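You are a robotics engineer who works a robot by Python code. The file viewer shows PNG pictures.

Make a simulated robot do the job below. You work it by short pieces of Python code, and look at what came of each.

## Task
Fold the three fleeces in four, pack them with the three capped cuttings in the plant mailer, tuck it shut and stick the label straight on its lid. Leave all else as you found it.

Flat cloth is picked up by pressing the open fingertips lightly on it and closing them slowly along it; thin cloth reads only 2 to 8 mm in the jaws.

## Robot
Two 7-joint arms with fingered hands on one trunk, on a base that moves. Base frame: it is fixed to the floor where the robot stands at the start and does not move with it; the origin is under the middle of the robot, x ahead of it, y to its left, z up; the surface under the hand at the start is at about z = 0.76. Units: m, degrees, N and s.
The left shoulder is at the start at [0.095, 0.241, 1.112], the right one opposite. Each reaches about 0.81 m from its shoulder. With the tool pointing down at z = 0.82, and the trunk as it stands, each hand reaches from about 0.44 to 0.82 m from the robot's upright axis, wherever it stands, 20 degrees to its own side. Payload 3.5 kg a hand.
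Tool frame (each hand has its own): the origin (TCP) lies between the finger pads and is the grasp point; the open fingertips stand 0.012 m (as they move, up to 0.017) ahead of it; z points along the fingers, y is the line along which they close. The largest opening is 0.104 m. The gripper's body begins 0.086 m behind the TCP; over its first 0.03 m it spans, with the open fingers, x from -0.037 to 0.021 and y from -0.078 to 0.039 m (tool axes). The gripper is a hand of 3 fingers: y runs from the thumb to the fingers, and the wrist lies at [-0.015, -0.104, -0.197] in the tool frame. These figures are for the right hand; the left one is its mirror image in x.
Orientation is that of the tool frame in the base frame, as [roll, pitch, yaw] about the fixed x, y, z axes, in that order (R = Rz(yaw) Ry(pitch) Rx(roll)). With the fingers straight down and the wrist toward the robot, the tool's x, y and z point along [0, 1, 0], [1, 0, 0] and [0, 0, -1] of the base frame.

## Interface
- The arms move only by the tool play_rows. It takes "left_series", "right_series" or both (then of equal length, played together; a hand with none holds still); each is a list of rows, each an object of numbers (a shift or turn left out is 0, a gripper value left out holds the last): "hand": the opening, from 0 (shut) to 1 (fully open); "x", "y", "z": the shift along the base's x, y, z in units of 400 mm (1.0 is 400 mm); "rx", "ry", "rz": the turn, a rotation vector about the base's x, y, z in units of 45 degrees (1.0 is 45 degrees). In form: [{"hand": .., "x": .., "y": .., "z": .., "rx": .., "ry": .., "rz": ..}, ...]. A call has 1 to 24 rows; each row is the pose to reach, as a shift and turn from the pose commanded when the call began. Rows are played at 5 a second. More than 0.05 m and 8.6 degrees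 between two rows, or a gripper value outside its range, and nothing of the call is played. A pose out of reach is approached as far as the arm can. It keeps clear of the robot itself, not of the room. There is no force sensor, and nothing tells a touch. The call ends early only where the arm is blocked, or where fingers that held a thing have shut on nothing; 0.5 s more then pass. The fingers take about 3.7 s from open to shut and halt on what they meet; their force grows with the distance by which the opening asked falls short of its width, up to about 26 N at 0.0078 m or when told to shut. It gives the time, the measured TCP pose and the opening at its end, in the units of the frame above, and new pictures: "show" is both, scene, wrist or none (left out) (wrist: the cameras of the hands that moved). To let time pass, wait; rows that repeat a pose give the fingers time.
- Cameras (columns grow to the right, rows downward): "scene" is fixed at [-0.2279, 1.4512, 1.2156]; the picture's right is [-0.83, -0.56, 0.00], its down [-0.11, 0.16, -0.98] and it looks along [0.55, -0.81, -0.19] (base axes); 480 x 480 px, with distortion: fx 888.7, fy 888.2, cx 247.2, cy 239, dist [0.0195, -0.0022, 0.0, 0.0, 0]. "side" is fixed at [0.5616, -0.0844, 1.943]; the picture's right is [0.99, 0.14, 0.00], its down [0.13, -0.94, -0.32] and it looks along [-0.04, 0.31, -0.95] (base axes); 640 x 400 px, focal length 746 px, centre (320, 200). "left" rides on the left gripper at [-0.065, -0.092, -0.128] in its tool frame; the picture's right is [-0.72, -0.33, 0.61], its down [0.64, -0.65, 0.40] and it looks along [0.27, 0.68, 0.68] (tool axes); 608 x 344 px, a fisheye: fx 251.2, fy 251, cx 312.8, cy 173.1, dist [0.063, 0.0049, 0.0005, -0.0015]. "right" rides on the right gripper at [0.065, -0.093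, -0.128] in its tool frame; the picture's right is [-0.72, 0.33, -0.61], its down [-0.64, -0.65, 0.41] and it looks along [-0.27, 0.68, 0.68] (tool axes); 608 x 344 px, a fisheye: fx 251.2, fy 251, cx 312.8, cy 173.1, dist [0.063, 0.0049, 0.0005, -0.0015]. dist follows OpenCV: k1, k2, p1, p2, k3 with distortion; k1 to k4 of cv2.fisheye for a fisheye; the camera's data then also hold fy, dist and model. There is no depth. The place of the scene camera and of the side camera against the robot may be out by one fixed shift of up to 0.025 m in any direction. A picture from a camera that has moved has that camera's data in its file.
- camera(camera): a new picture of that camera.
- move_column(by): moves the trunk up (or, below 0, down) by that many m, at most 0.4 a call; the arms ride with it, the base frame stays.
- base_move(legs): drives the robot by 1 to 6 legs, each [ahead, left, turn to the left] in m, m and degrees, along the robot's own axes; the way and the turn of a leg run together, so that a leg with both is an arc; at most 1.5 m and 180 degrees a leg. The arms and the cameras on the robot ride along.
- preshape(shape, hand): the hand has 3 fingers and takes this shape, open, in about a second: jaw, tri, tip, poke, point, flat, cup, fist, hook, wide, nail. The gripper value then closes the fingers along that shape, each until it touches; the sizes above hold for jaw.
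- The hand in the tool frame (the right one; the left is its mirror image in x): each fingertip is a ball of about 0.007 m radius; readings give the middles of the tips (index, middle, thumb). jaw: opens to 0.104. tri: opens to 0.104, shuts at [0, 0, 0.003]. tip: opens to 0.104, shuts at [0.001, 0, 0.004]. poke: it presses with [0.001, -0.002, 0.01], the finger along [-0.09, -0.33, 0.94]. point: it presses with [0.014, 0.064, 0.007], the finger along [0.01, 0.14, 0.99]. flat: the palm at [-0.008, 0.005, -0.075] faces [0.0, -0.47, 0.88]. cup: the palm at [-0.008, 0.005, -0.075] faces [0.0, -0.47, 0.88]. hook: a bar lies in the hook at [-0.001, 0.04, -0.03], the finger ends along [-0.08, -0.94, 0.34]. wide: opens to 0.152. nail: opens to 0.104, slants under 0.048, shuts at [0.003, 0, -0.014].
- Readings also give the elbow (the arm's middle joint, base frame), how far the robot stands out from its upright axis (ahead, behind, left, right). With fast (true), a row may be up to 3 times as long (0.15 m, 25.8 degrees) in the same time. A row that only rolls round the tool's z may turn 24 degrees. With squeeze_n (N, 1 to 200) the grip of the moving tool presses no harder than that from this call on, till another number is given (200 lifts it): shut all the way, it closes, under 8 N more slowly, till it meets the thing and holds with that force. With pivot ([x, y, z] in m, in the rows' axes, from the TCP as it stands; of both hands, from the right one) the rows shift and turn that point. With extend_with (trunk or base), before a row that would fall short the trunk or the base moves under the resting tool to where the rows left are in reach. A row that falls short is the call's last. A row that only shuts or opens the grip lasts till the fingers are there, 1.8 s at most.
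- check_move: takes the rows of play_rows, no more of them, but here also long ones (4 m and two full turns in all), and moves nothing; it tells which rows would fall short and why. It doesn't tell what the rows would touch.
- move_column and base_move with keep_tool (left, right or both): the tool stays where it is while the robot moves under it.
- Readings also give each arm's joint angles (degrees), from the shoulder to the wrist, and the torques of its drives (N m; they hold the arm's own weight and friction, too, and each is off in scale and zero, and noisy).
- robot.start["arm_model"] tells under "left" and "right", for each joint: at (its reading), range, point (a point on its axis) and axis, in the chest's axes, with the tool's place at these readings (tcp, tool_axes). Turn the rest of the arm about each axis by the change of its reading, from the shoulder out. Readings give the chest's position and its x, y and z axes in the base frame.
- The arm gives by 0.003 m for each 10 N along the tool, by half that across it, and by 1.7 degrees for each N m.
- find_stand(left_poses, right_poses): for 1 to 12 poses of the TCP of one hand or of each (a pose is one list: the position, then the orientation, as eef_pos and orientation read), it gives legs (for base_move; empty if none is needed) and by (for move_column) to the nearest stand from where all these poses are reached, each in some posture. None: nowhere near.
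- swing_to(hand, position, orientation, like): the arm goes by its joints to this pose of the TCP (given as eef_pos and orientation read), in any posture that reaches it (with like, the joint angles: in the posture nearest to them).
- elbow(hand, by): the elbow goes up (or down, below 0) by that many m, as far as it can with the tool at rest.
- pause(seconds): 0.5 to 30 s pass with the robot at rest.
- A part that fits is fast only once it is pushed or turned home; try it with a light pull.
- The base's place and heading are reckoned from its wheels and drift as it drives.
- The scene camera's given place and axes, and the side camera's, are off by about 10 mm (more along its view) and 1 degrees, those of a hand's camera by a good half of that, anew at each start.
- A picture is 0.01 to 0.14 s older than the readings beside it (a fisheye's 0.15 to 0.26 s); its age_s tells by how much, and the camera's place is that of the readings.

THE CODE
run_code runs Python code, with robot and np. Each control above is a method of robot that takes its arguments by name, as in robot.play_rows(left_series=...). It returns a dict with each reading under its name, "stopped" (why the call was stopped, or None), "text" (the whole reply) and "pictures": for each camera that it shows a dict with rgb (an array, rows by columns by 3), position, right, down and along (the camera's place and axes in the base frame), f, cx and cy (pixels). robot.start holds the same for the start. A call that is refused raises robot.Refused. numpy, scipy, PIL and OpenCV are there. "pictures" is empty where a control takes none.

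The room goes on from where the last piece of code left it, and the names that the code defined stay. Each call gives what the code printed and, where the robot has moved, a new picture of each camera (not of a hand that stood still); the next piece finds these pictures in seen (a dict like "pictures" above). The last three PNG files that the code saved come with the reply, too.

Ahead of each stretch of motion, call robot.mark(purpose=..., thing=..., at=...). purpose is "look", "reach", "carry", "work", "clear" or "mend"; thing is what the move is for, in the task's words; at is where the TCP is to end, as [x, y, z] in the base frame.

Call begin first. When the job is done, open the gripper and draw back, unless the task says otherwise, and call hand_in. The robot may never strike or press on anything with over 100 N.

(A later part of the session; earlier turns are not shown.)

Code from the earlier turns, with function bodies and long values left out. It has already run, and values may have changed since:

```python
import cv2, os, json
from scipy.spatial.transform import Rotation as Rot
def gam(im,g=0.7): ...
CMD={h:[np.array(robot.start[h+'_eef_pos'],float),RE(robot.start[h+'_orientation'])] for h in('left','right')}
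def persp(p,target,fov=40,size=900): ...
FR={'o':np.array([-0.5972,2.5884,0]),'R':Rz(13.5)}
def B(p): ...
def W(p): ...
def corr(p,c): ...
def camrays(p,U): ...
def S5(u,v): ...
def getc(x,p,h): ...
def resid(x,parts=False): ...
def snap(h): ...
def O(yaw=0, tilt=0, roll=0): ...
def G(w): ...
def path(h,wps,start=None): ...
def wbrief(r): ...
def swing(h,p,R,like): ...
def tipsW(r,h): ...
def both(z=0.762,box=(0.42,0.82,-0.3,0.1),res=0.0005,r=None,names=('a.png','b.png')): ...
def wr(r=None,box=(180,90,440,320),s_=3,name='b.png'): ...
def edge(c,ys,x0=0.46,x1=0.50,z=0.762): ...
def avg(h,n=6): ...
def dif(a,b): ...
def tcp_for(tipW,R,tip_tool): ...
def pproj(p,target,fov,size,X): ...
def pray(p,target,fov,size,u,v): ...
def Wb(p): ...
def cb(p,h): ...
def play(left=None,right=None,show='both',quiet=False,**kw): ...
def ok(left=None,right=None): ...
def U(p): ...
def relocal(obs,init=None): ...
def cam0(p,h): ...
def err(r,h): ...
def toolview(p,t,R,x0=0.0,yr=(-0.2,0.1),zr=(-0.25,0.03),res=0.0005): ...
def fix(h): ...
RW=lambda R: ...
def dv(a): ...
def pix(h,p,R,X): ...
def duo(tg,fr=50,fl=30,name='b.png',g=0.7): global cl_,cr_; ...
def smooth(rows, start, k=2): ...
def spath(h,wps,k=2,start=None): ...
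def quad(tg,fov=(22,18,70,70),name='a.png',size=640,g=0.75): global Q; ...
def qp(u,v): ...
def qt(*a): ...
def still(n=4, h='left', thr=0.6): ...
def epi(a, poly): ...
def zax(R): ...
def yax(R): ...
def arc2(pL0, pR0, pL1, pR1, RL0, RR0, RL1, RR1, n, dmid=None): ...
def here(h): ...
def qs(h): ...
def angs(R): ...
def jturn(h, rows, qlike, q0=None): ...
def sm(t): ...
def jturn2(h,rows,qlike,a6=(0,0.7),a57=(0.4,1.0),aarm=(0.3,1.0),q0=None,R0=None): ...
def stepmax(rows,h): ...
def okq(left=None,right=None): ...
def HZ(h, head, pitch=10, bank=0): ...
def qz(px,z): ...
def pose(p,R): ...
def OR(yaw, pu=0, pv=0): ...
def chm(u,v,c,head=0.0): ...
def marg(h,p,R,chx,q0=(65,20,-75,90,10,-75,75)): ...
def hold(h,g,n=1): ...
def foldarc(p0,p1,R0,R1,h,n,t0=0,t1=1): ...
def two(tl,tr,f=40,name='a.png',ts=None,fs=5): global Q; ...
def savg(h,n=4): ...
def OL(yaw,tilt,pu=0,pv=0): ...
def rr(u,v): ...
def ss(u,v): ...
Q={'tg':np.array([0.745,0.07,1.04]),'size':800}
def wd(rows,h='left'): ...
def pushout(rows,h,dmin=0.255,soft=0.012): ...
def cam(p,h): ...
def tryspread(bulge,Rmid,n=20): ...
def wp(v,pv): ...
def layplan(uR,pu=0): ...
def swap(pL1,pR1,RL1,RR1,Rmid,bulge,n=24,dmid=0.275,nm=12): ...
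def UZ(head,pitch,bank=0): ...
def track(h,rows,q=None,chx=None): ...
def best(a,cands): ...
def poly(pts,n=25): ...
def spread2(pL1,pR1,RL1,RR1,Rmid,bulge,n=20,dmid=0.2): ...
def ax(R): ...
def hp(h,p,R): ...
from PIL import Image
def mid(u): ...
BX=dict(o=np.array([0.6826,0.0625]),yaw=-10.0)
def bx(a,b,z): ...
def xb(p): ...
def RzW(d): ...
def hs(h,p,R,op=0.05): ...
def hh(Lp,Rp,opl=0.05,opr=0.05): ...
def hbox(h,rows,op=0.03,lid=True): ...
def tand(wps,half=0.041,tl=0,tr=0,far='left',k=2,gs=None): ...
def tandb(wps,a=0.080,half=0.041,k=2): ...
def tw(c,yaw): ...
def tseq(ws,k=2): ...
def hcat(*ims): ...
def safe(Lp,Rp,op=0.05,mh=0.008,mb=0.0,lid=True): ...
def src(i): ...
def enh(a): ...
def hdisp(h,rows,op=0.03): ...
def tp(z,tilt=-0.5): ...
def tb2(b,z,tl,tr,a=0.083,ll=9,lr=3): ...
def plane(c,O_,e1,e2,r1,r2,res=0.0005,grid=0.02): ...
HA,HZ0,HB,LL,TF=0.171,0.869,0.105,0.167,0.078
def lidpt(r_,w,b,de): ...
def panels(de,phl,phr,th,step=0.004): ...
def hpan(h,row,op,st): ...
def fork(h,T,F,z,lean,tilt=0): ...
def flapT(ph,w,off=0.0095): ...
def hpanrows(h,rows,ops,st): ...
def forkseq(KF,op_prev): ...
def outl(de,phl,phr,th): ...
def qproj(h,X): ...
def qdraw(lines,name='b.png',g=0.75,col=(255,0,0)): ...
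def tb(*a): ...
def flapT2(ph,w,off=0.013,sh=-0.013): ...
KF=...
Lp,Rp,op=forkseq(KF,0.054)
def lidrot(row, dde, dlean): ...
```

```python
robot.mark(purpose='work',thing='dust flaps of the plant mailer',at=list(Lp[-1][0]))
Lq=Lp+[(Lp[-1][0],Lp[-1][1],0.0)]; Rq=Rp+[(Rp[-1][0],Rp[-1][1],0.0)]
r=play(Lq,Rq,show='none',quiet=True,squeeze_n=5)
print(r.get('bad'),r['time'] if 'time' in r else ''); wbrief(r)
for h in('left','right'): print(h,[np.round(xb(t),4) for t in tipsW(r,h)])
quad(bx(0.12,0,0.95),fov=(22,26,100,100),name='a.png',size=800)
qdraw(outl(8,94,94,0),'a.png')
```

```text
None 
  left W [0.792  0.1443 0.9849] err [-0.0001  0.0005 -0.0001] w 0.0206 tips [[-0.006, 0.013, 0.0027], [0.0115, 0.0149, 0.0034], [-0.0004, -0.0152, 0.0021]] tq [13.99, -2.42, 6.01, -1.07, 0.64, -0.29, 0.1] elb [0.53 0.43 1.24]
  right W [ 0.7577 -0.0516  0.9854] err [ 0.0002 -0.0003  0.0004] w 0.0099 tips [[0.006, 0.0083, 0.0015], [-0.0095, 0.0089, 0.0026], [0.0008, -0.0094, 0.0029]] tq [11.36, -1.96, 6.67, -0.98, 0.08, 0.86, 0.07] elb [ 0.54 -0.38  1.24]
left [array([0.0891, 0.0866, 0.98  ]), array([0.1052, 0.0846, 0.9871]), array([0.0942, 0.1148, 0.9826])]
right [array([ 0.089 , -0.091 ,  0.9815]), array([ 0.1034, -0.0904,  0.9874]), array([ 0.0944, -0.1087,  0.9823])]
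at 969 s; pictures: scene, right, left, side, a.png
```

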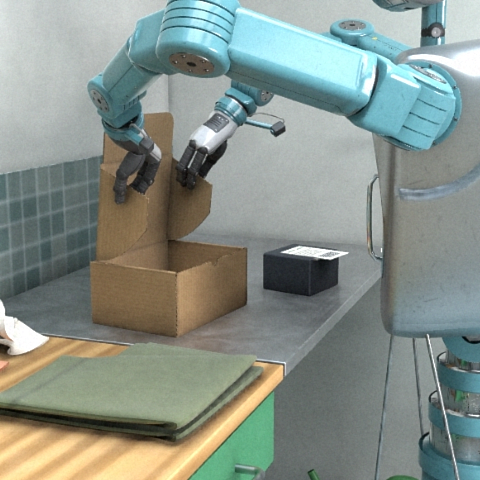

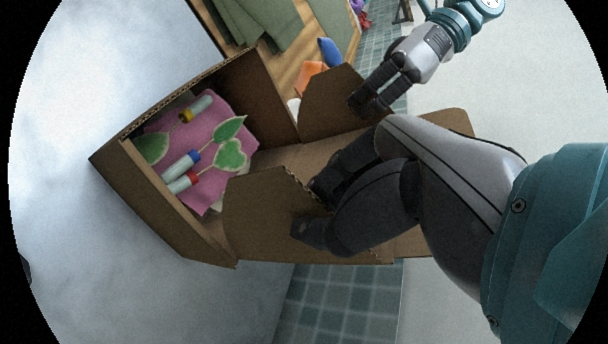

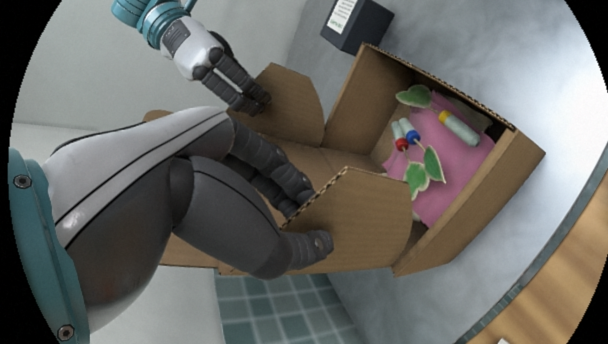

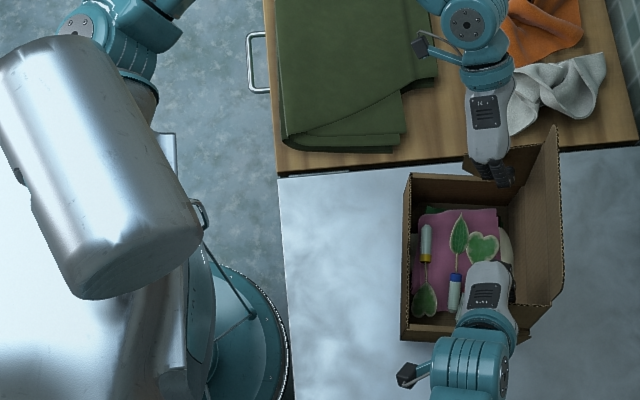

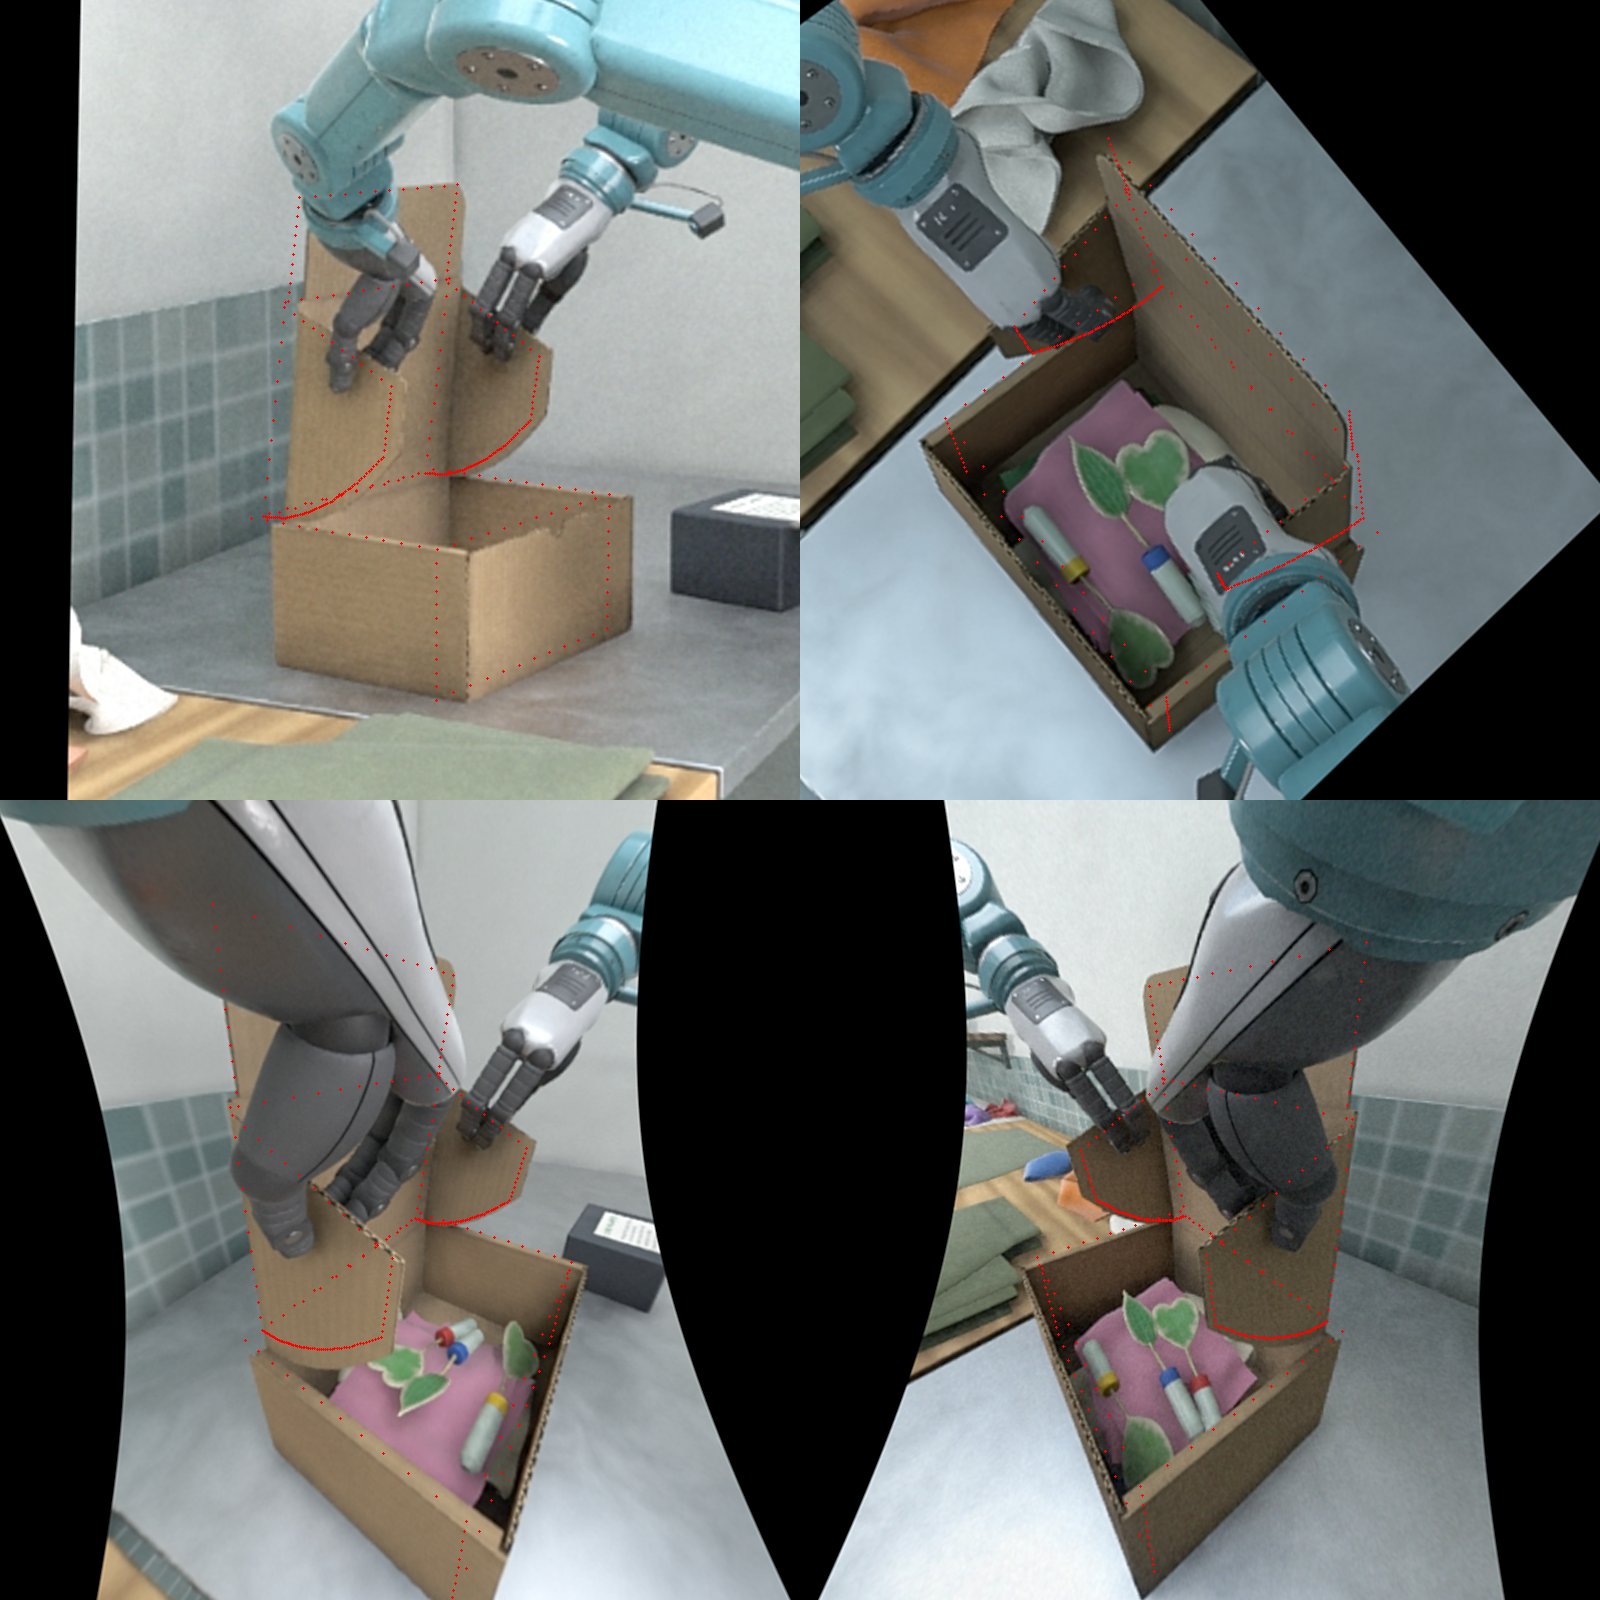

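```python
from scipy.optimize import least_squares
def fitbox(obs,x0=None,free=('o0','o1','yaw')):
    # obs: list of (pixel in quad, function of params -> box coords)
    pass
pts={'FLtop':((468,552),(920,441),(1022,1262)),'FRtop':((632,497),(1155,750-30),(586,1270)),'FLbot':((468,699),),'FRbot':((632,627),)}
for k,a in pts.items():
    if len(a)>1: print(k,tb(*a))
    else: print(k,np.round(xb(qz(a[0],0.76)),4))
for px in((468,552),(632,497),(273,522),(920,441),(586,1270),(1022,1262),(251,1357),(1339,1342)): print(px,np.round(xb(qz(px,0.87)),4))
Q0=dict(Q)
ims=[]
for h,tg,f in(('left',bx(0.094,0.1,0.99),45),('right',bx(0.094,-0.1,0.99),45),('right',bx(0.094,0.1,0.99),22),('scene',bx(0.094,0.1,0.99),7)):
    ims.append(gam(persp(Q[h][0],tg,f,640),0.6))
Image.fromarray(np.concatenate([np.concatenate(ims[:2],1),np.concatenate(ims[2:],1)],0)).save('b.png')
```

```text
FLtop (array([-0.0199,  0.1134,  0.8715]), ([0.0035, 0.0027, 0.0055],))
FRtop (array([-0.0146, -0.1242,  0.8658]), ([0.0036, 0.001, 0.0032],))
FLbot [-0.0175  0.1032  0.76  ]
FRbot [-0.0153 -0.1321  0.76  ]
(468, 552) [-0.0223  0.1112  0.87  ]
(632, 497) [-0.0208 -0.1187  0.87  ]
(273, 522) [0.1493 0.1193 0.87  ]
(920, 441) [-0.0223  0.115   0.87  ]
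(586, 1270) [-0.0138 -0.112   0.87  ]
(1022, 1262) [-0.0144  0.1183  0.87  ]
(251, 1357) [0.1561 0.1236 0.87  ]
(1339, 1342) [ 0.1606 -0.123   0.87  ]
at 969 s; pictures: b.png
```

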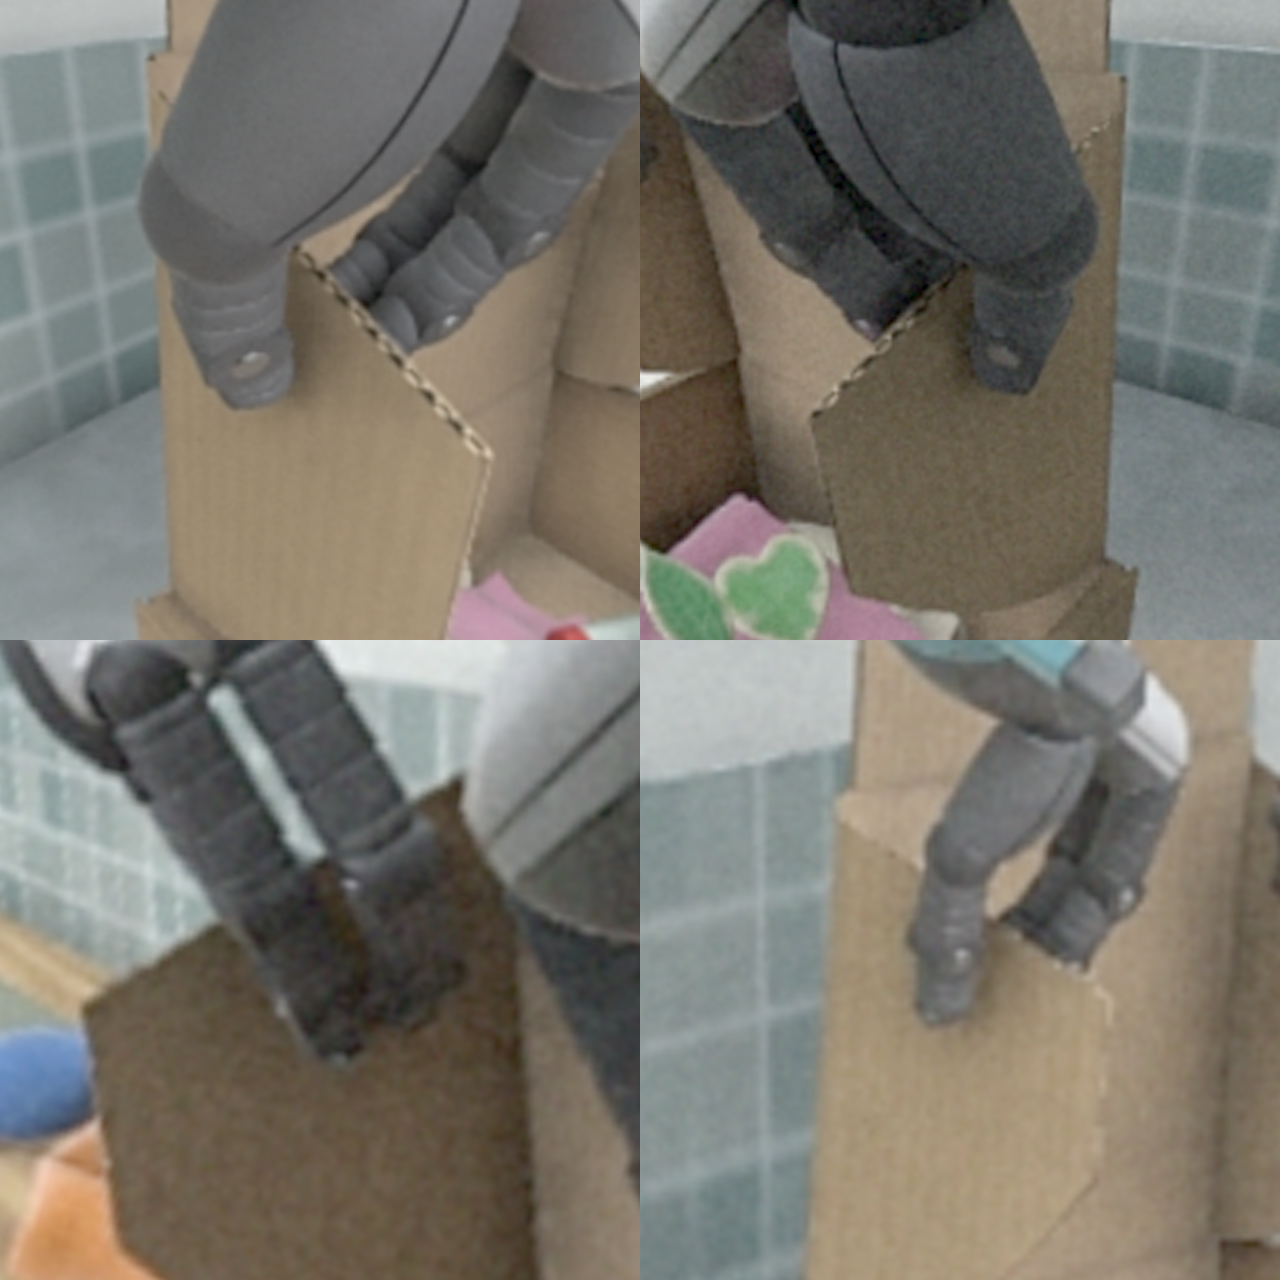

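```python
rr=robot.camera(camera='left'); print({k:v for k,v in rr.items() if k not in('pictures','text')}); print(rr['text'][:600])
print(r['text'][-900:])
```

```text
{'stopped': None, 'taken': ''}
taken
4, -124.6, 93.5, -37.7, 34.5, 95.4]
left_joint torques: [13.99, -2.42, 6.01, -1.07, 0.64, -0.29, 0.1]
left_elbow: [0.405, 0.529, 1.243]
right_eef_pos: [0.7323, 0.1044, 0.9854]
right_orientation: [179.0, 26.1, -177.4]
right_width: 0.0099
right_shape: jaw
right_fingertips: [[0.006, 0.0083, 0.0015], [-0.0095, 0.0089, 0.0026], [0.0008, -0.0094, 0.0029]]
right_joint angles: [125.3, 38.3, -117.4, 112.3, 80.9, -31.3, -5.9]
right_joint torques: [11.36, -1.96, 6.67, -0.98, 0.08, 0.86, 0.07]
right_elbow: [0.592, -0.266, 1.243]
left joints allow a turn about the tool's z of: [330.0, -30.0]
right joints allow a turn about the tool's z of: [0.0, 0.0]
trunk travel left (down, up): [-0.246, 0.508]
robot x, y, heading: [0.1912, 0.0609, 13.1]
stands out: [0.59, 0.24, 0.49, 0.48]
chest position: [0.252, 0.0728, 1.1511]
chest axes: [[0.9586, 0.2242, -0.1757], [-0.2277, 0.9737, 0.0], [0.1711, 0.04, 0.9844]]
at 971 s; pictures: none, as the robot has not moved
```

```python
quad(bx(0.10,0,0.93),fov=(19,22,90,90),name='a.png',size=900)
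ims=[]
for h,tg,f in(('left',bx(0.094,0.1,0.99),45),('right',bx(0.094,-0.1,0.99),45),('right',bx(0.094,0.1,0.99),22),('scene',bx(0.094,0.1,0.99),7)):
    ims.append(gam(persp(Q[h][0],tg,f,500),0.6))
Image.fromarray(np.concatenate([np.concatenate(ims[:2],1),np.concatenate(ims[2:],1)],0)).save('b.png')
```

```text
at 974 s; pictures: a.png, b.png
```

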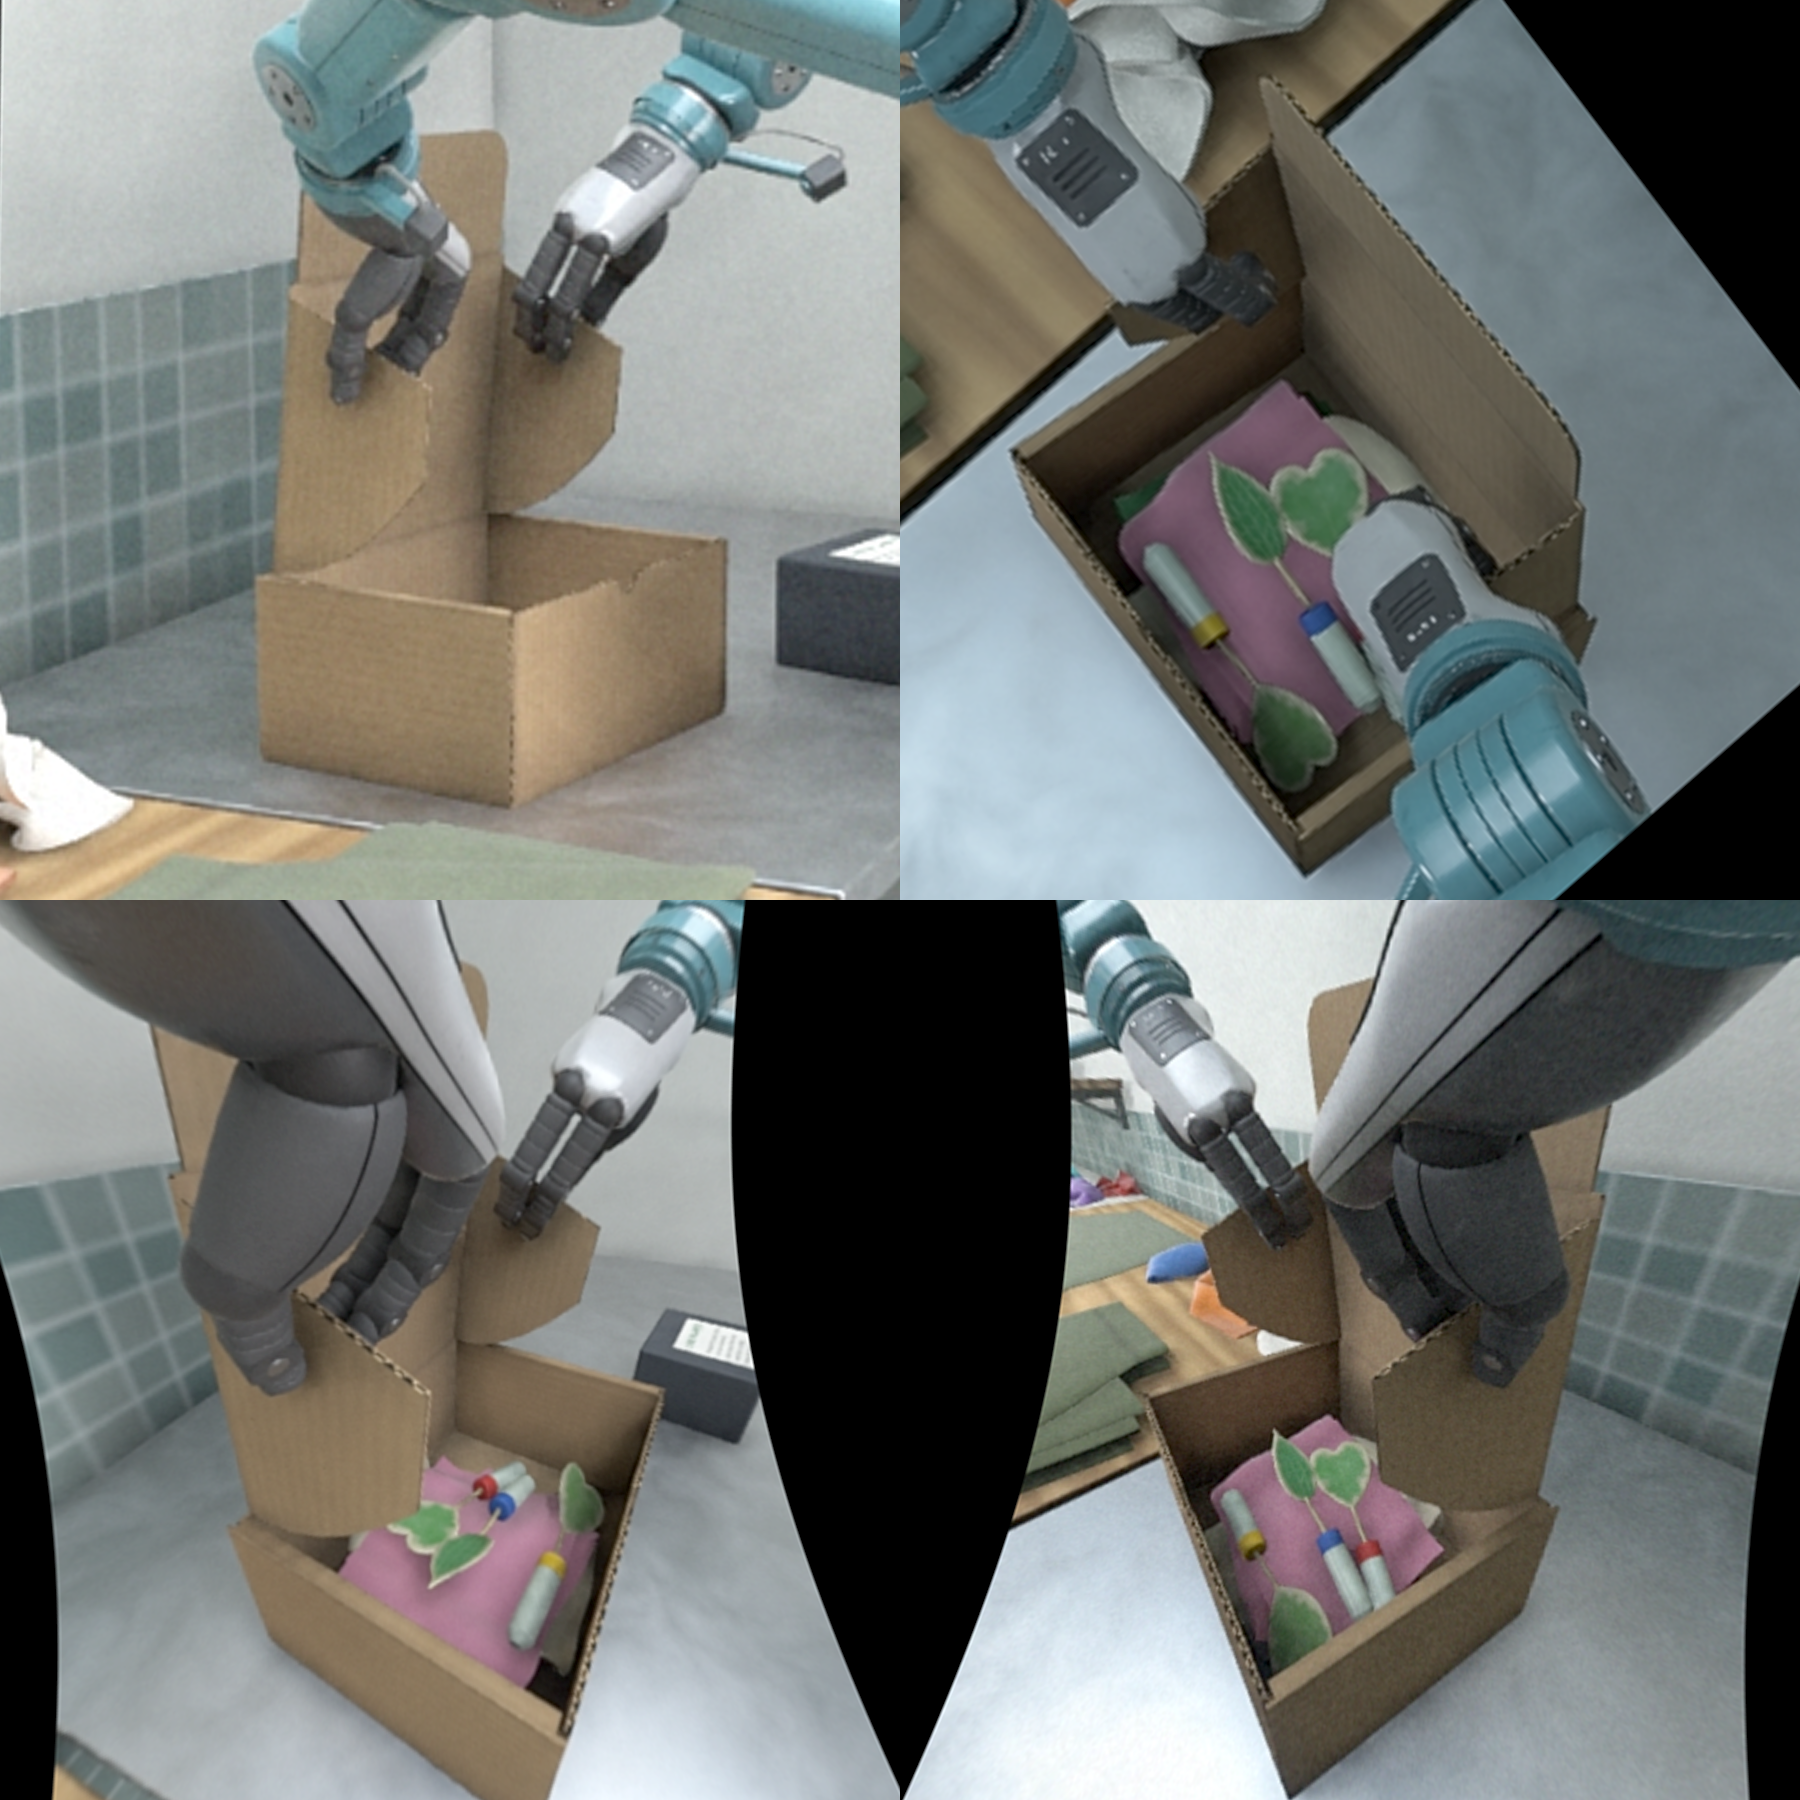

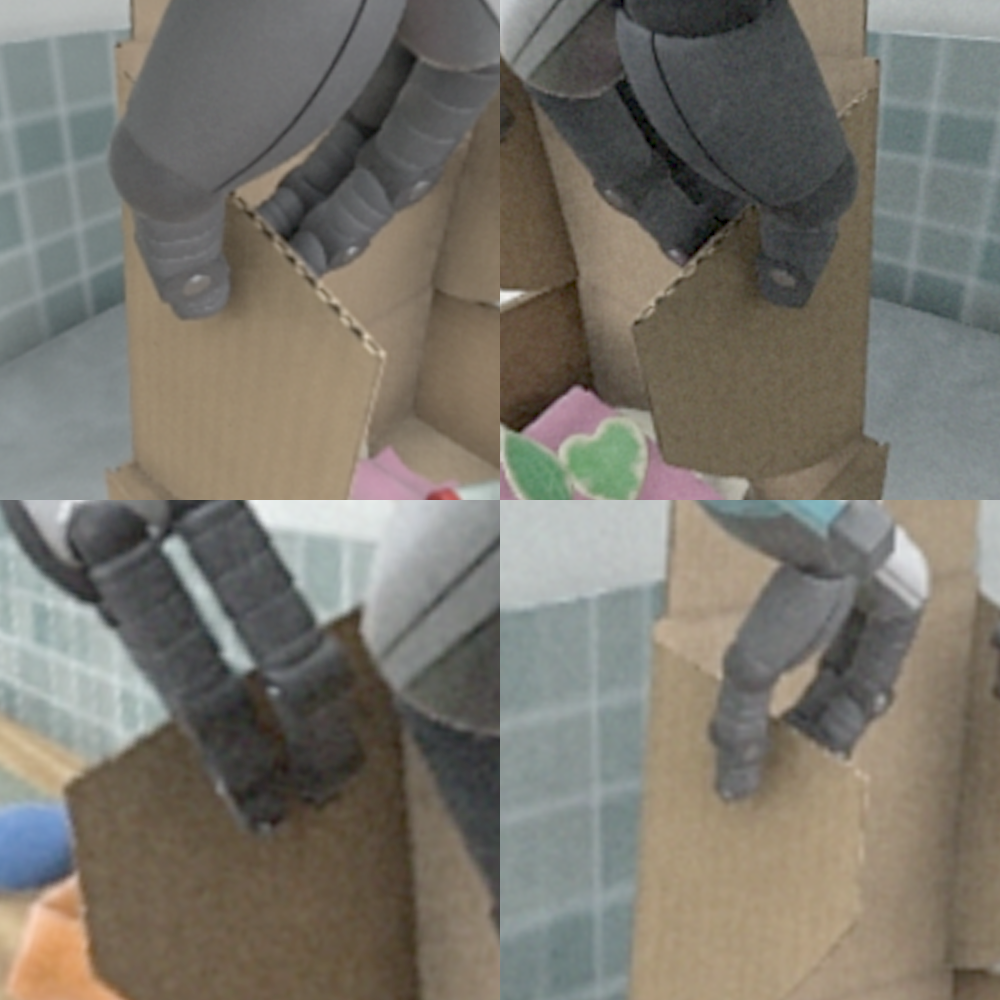

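```python
def feat(nm,de,phl,phr,th):
    s=1 if nm[1]=='L' else -1
    if nm[0]=='F': return np.array([0,s*0.118,0.87 if nm[2]=='t' else 0.76])
    if nm[0]=='B': return np.array([0.172,s*0.118,0.87 if nm[2]=='t' else 0.76])
    if nm[0]=='D':
        t=np.radians(phl if s>0 else phr); return lidpt(0.125 if nm[2]=='t' else 0.072,0.1*np.sin(t),s*(HB+0.1*np.cos(t)),de)
    if nm[0]=='C': return lidpt(LL,0,s*HB,de)
    if nm[0]=='T':
        t=np.radians(th); return lidpt(LL+TF*np.cos(t),TF*np.sin(t),s*0.085,de)
def fitlid(obs,x0,cams=None,verbose=True):
    n=Q['size']
    def res(x):
        t=np.radians(x[2]); out=[]
        for nm,px in obs:
            h=[['scene','side'],['left','right']][int(px[1]//n)][int(px[0]//n)]
            if cams and h not in cams: continue
            a,b,z=feat(nm,*x[3:7]); X=np.array([x[0]+a*np.cos(t)-b*np.sin(t),x[1]+a*np.sin(t)+b*np.cos(t),z])
            uv,zz=qproj(h,X); k=np.tan(np.radians(Q[h][1]/2))*2/n*zz[0]
            out+=list((uv[0]-np.array(px)%n)*k*1000)
        return np.array(out+list((np.array(x[3:7])-x0[3:7])*0.01))
    s=least_squares(res,x0,loss='soft_l1',f_scale=2)
    if verbose: print(cams,np.round(s.x,4),'rms',np.sqrt(np.mean(s.fun**2)).round(2))
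    return s.x
obs=[('FLt',(513,612)),('FLb',(512,806)),('FRt',(725,540)),('FRb',(724,711)),('BLt',(258,576)),('BLb',(262,759)),('DLt',(429,378)),('DLb',(425,480)),('DRt',(622,347)),('DRb',(614,430)),('CL',(291,287)),
('FLt',(1013,453)),('FRt',(1302,842)),('FRb',(1307,876)),('DLb',(1130,345)),('CR',(1583,505)),
('BLt',(230,1528)),('FLt',(566,1733)),('FRt',(662,1392)),('DLt',(428,1394)),('DLb',(420,1505)),('DRt',(600,1228)),('DRb',(582,1300)),('CL',(170,1177)),
('BRt',(1557,1508)),('FRt',(1268,1708)),('FLt',(1141,1392)),('FRb',(1287,1797)),('DRt',(1376,1378)),('DRb',(1381,1480)),('DLt',(1201,1235)),('DLb',(1222,1305)),('CR',(1605,1195))]
x0=np.array([*BX['o'][:2],BX['yaw'],6,90,90,0.])
print(x0)
for cs in(('scene','side'),('left','right'),('left',),('right',),None): x=fitlid(obs,x0,cs)
```

```text
[  0.6826   0.0625 -10.       6.      90.      90.       0.    ]
('scene', 'side') [ 0.6621  0.0601 -8.8112  4.2511 89.6062 94.9358  0.    ] rms 1.25
('left', 'right') [ 0.6675  0.0609 -8.7933  4.332  89.12   93.9335  0.    ] rms 2.38
('left',) [ 0.6684  0.0664 -8.8184  4.5798 91.7427 90.1902  0.    ] rms 1.17
('right',) [ 0.6666  0.0583 -8.711   4.1093 91.1351 95.5215  0.    ] rms 1.21
None [ 0.6647  0.0598 -8.6483  4.2431 89.4678 94.1908  0.    ] rms 2.69
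at 974 s; pictures: none, as the robot has not moved
```

```python
BX_old=dict(BX); BX['o']=np.array([0.666,0.0605]); BX['yaw']=-8.75
robot.mark(purpose='work',thing='dust flaps of the plant mailer',at=list(CMD['left'][0]))
r=play(hold('left',0.0,1),hold('right',0.0,1),show='none',quiet=True,squeeze_n=10)
print(r.get('bad')); wbrief(r)
for h in('left','right'): print(h,[np.round(xb(t),4) for t in tipsW(r,h)],np.round(xb(here(h)),4))
print(r['text'].split('chest axes')[0][-420:])
print({k:[ (j['range']) for j in v['joints']] if 'joints' in v else list(v.keys()) for k,v in robot.start['arm_model'].items()})
```

```text
None
  left W [0.792  0.1443 0.9848] err [-0.0001  0.0005 -0.0002] w 0.0139 tips [[-0.0056, 0.0077, 0.0019], [0.0115, 0.011, 0.0022], [-0.0004, -0.0083, 0.0005]] tq [14.08, -2.25, 6.24, -1.01, 0.67, -0.37, 0.09] elb [0.53 0.43 1.24]
  right W [ 0.7578 -0.0516  0.9856] err [ 0.0003 -0.0002  0.0006] w 0.0081 tips [[0.0062, 0.007, 0.0022], [-0.01, 0.0077, 0.0014], [0.0006, -0.007, 0.0021]] tq [11.28, -1.94, 6.44, -0.63, 0.04, 0.86, 0.09] elb [ 0.54 -0.38  1.24]
left [array([0.1073, 0.0944, 0.9807]), array([0.1227, 0.0907, 0.988 ]), array([0.1119, 0.1103, 0.9841])] [0.1118 0.1015 0.985 ]
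right [array([ 0.1033, -0.0896,  0.981 ]), array([ 0.1175, -0.0893,  0.9889]), array([ 0.108 , -0.1038,  0.9833])] [ 0.1075 -0.0966  0.985 ]
 112.3, 80.9, -31.3, -5.9]
right_joint torques: [11.28, -1.94, 6.44, -0.63, 0.04, 0.86, 0.09]
right_elbow: [0.592, -0.266, 1.243]
left joints allow a turn about the tool's z of: [330.0, -30.0]
right joints allow a turn about the tool's z of: [0.0, 0.0]
trunk travel left (down, up): [-0.246, 0.508]
robot x, y, heading: [0.1912, 0.0609, 13.1]
stands out: [0.59, 0.24, 0.49, 0.48]
chest position: [0.252, 0.0729, 1.1511]

{'left': ['at', 'range', 'point', 'axis', 'slides', 'tcp', 'tool_axes'], 'right': ['at', 'range', 'point', 'axis', 'slides', 'tcp', 'tool_axes']}
at 975 s; pictures: scene, left, side
```

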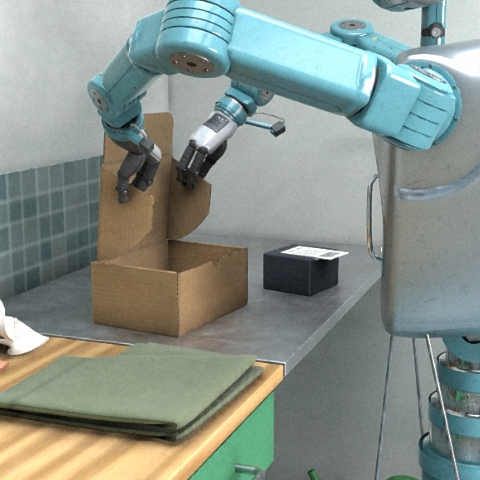

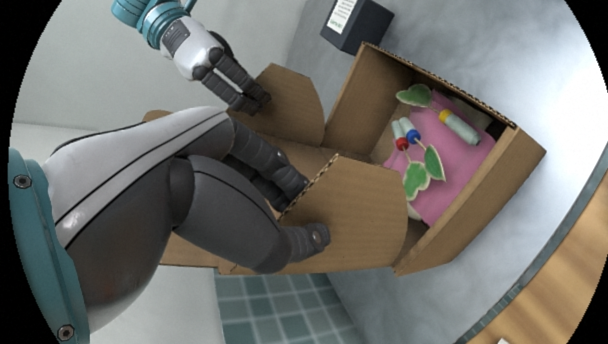

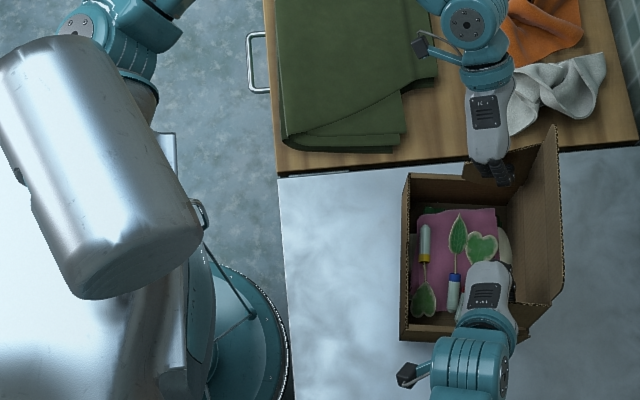

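```python
print(robot.start['arm_model']['left']['range'],robot.start['arm_model']['right']['range'])
def lidrot(row,dde,dlean,db=0):
    p=xb(W(row[0])); da,dz=p[0]-HA,p[2]-HZ0; t=np.radians(dde)
    q=bx(HA+da*np.cos(t)-dz*np.sin(t),p[1]+db,HZ0+da*np.sin(t)+dz*np.cos(t))
    axb=FR['R'].apply(np.array(bx(0,1,0))-np.array(bx(0,0,0)))
    return (B(q),Rot.from_rotvec(-axb*np.radians(dlean))*row[1],None)
n=14; ts=[0.5*t+0.5*t*t*(3-2*t) for t in np.arange(1,n+1)/n]
Lp=[lidrot(CMD['left'],42*t,20*t,-0.002*min(1,4*t)) for t in ts]; Rp=[lidrot(CMD['right'],42*t,28*t,0) for t in ts]
print(okq(Lp,Rp),stepmax(Lp,'left'),hh(Lp,Rp,0.004,0.004).min(),hbox('left',Lp,0.004,False).min(),hbox('right',Rp,0.004,False).min())
for h,X in(('left',Lp),('right',Rp)):
    print(hpan(h,X[-1],0.004,(46,95,95,0)),np.round(xb(W(X[-1][0])),4))
    for t in track(h,X)[3::5]: print('   ',h,np.round(t[0]),np.round(t[1],4),t[2].round(2),t[3].round(2))
quad(bx(0.10,0,0.93),fov=(19,22,90,90),name='a.png',size=700)
qdraw(outl(4.2,94,96,0),'a.png')
```

```text
[[-66.0, 170.0], [-23.0, 147.0], [-147.0, 147.0], [2.0, 144.0], [-164.0, 164.0], [-115.0, 115.0], [-172.0, 172.0]] [[-66.0, 170.0], [-23.0, 147.0], [-147.0, 147.0], [2.0, 144.0], [-164.0, 164.0], [-115.0, 115.0], [-172.0, 172.0]]
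(True, '') (1.8, np.float64(0.008)) 0.097 0.034 0.032
{'lid': (0.021, 6), 'tuck': (0.015, 14), 'dl': (-0.001, 2), 'dr': (0.149, 5)} [0.0494 0.0995 0.9156]
    left [ 129.   42. -129.  103.  -43.   24.   97.] 0.0 [0.52 0.45 1.25] [0.71 0.27 1.15]
    left [ 133.   43. -142.  117.  -51.    4.   98.] 0.0 [0.51 0.46 1.26] [0.65 0.27 1.1 ]
    left [ 130.   44. -147.  122.  -37.  -10.   75.] 0.0 [0.51 0.46 1.24] [0.62 0.28 1.06]
{'lid': (0.028, 4), 'tuck': (0.031, 6), 'dl': (0.144, 5), 'dr': (-0.004, 2)} [ 0.0462 -0.0966  0.9127]
    right [ 121.   41. -115.  122.   56.  -36.   11.] 0.0 [ 0.54 -0.39  1.22] [ 0.63 -0.14  1.14]
    right [ 107.   42. -111.  133.   23.  -51.   25.] 0.0 [ 0.55 -0.4   1.17] [ 0.57 -0.13  1.09]
    right [  97.   40. -114.  137.    2.  -62.   28.] 0.0 [ 0.55 -0.39  1.12] [ 0.53 -0.12  1.04]
at 975 s; pictures: scene, side, a.png
```

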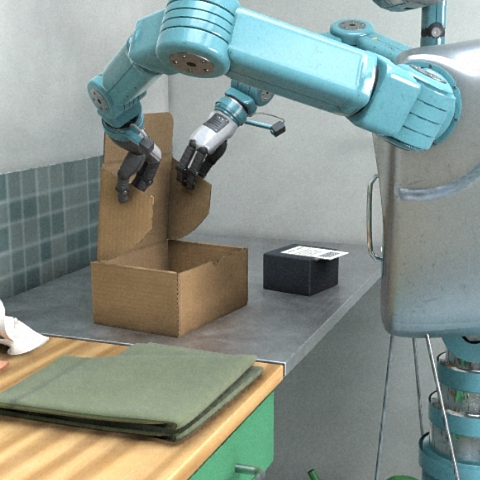

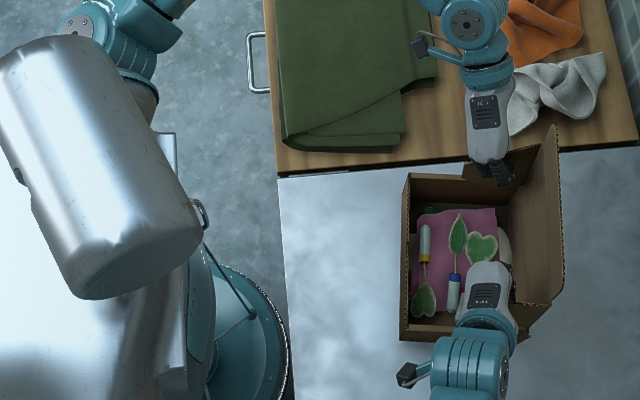

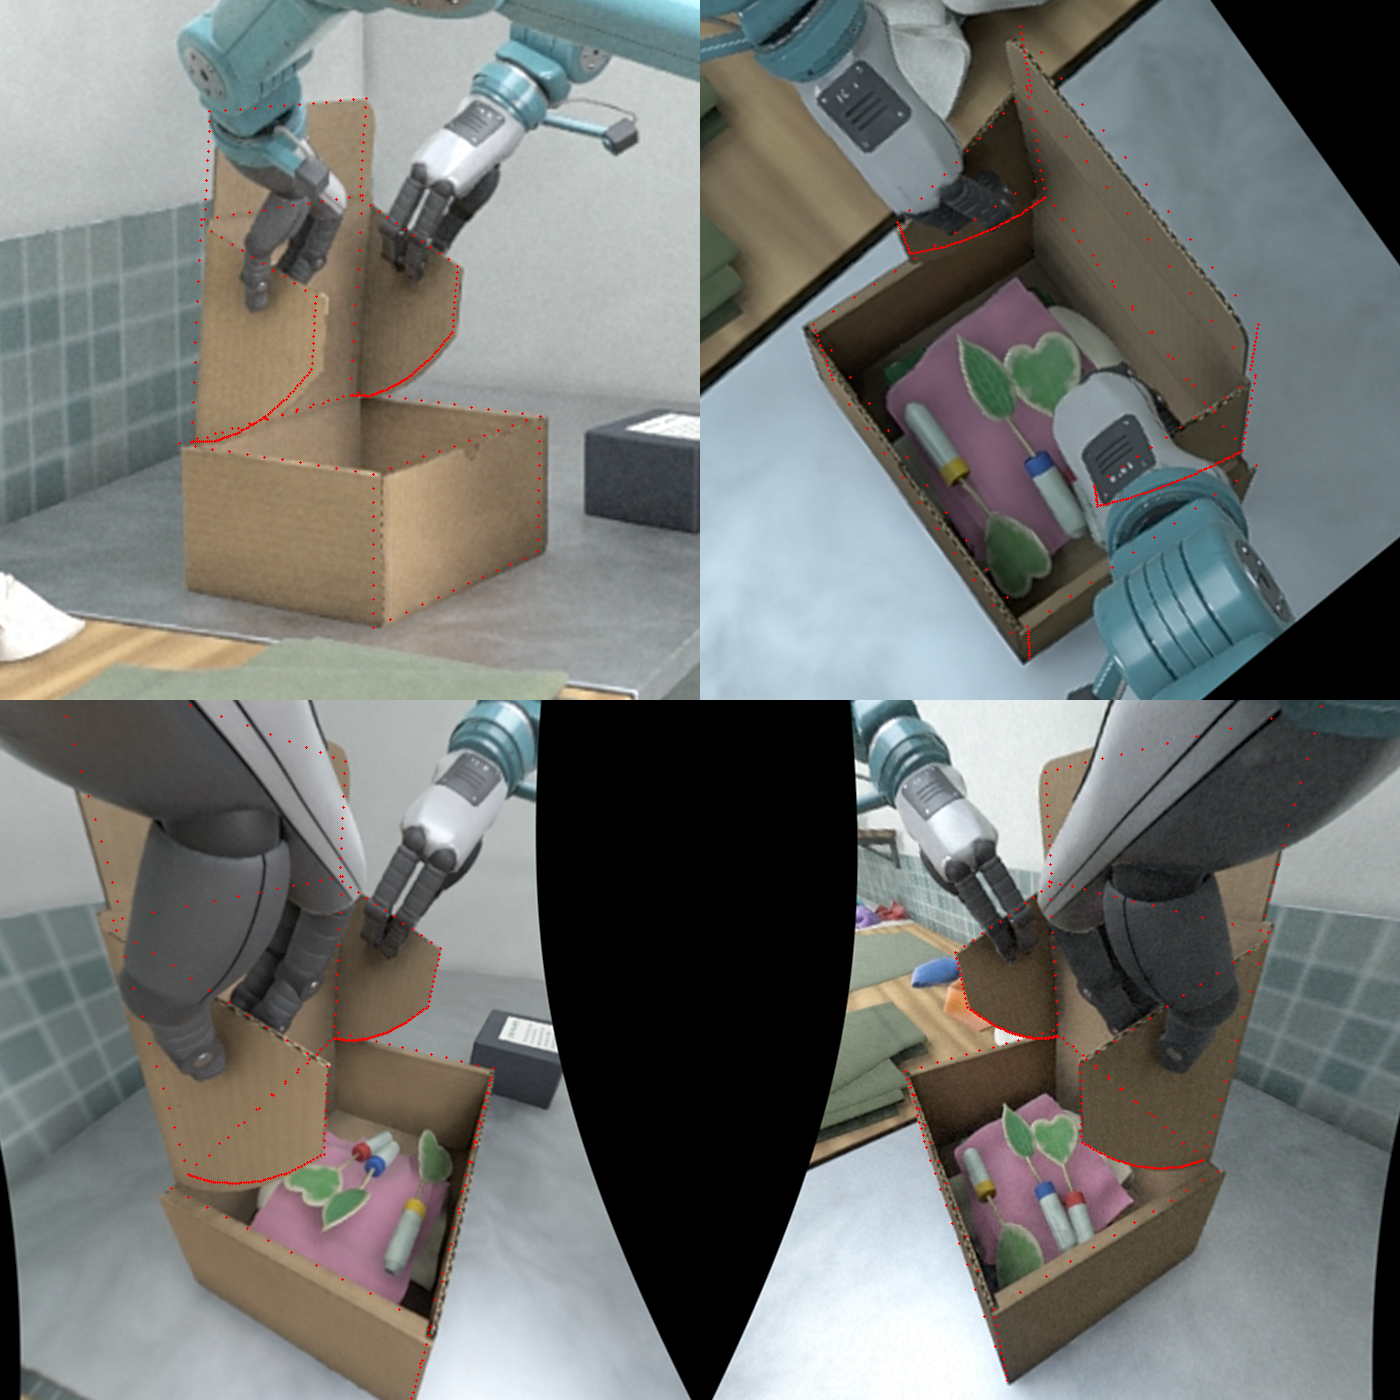

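```python
Lp=[lidrot(CMD['left'],42*t,20*t,-0.001*min(1,4*t)) for t in ts]
robot.mark(purpose='work',thing='lid of the plant mailer',at=list(Lp[-1][0]))
r=play(Lp,Rp,show='none',quiet=True)
print(r.get('bad')); wbrief(r); print(qs('left'),qs('right'))
for h in('left','right'): print(h,[np.round(xb(t),4) for t in tipsW(r,h)])
quad(bx(0.06,0,0.92),fov=(19,22,90,90),name='a.png',size=800)
qdraw(outl(46,95,95,0),'b.png')
```

```text
None
  left W [0.7299 0.1527 0.9161] err [-0.0003  0.0003  0.0005] w 0.0067 tips [[-0.0052, 0.0072, 0.0035], [0.0102, 0.0068, 0.0012], [-0.0004, -0.0083, 0.0005]] tq [10.96, -3.44, 5.0, 0.8, -0.06, -0.18, 0.08] elb [0.51 0.46 1.24]
  right W [ 0.6967 -0.0423  0.9136] err [-0.0001 -0.0004  0.0009] w 0.0076 tips [[0.0056, 0.0072, 0.0024], [-0.01, 0.0077, 0.0014], [0.0002, -0.0065, 0.0016]] tq [8.54, -0.9, 4.67, 2.34, -0.41, 0.43, 0.14] elb [ 0.55 -0.39  1.13]
[ 130.1   43.9 -146.9  122.1  -37.6  -10.    75.1] [  98.2   39.9 -115.1  136.5    1.8  -61.5   29.7]
left [array([0.0478, 0.0936, 0.91  ]), array([0.0568, 0.0938, 0.9227]), array([0.0494, 0.1091, 0.9154])]
right [array([ 0.0447, -0.0896,  0.9078]), array([ 0.0531, -0.0895,  0.921 ]), array([ 0.0471, -0.1034,  0.9124])]
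at 978 s; pictures: scene, right, left, side, a.png, b.png
```

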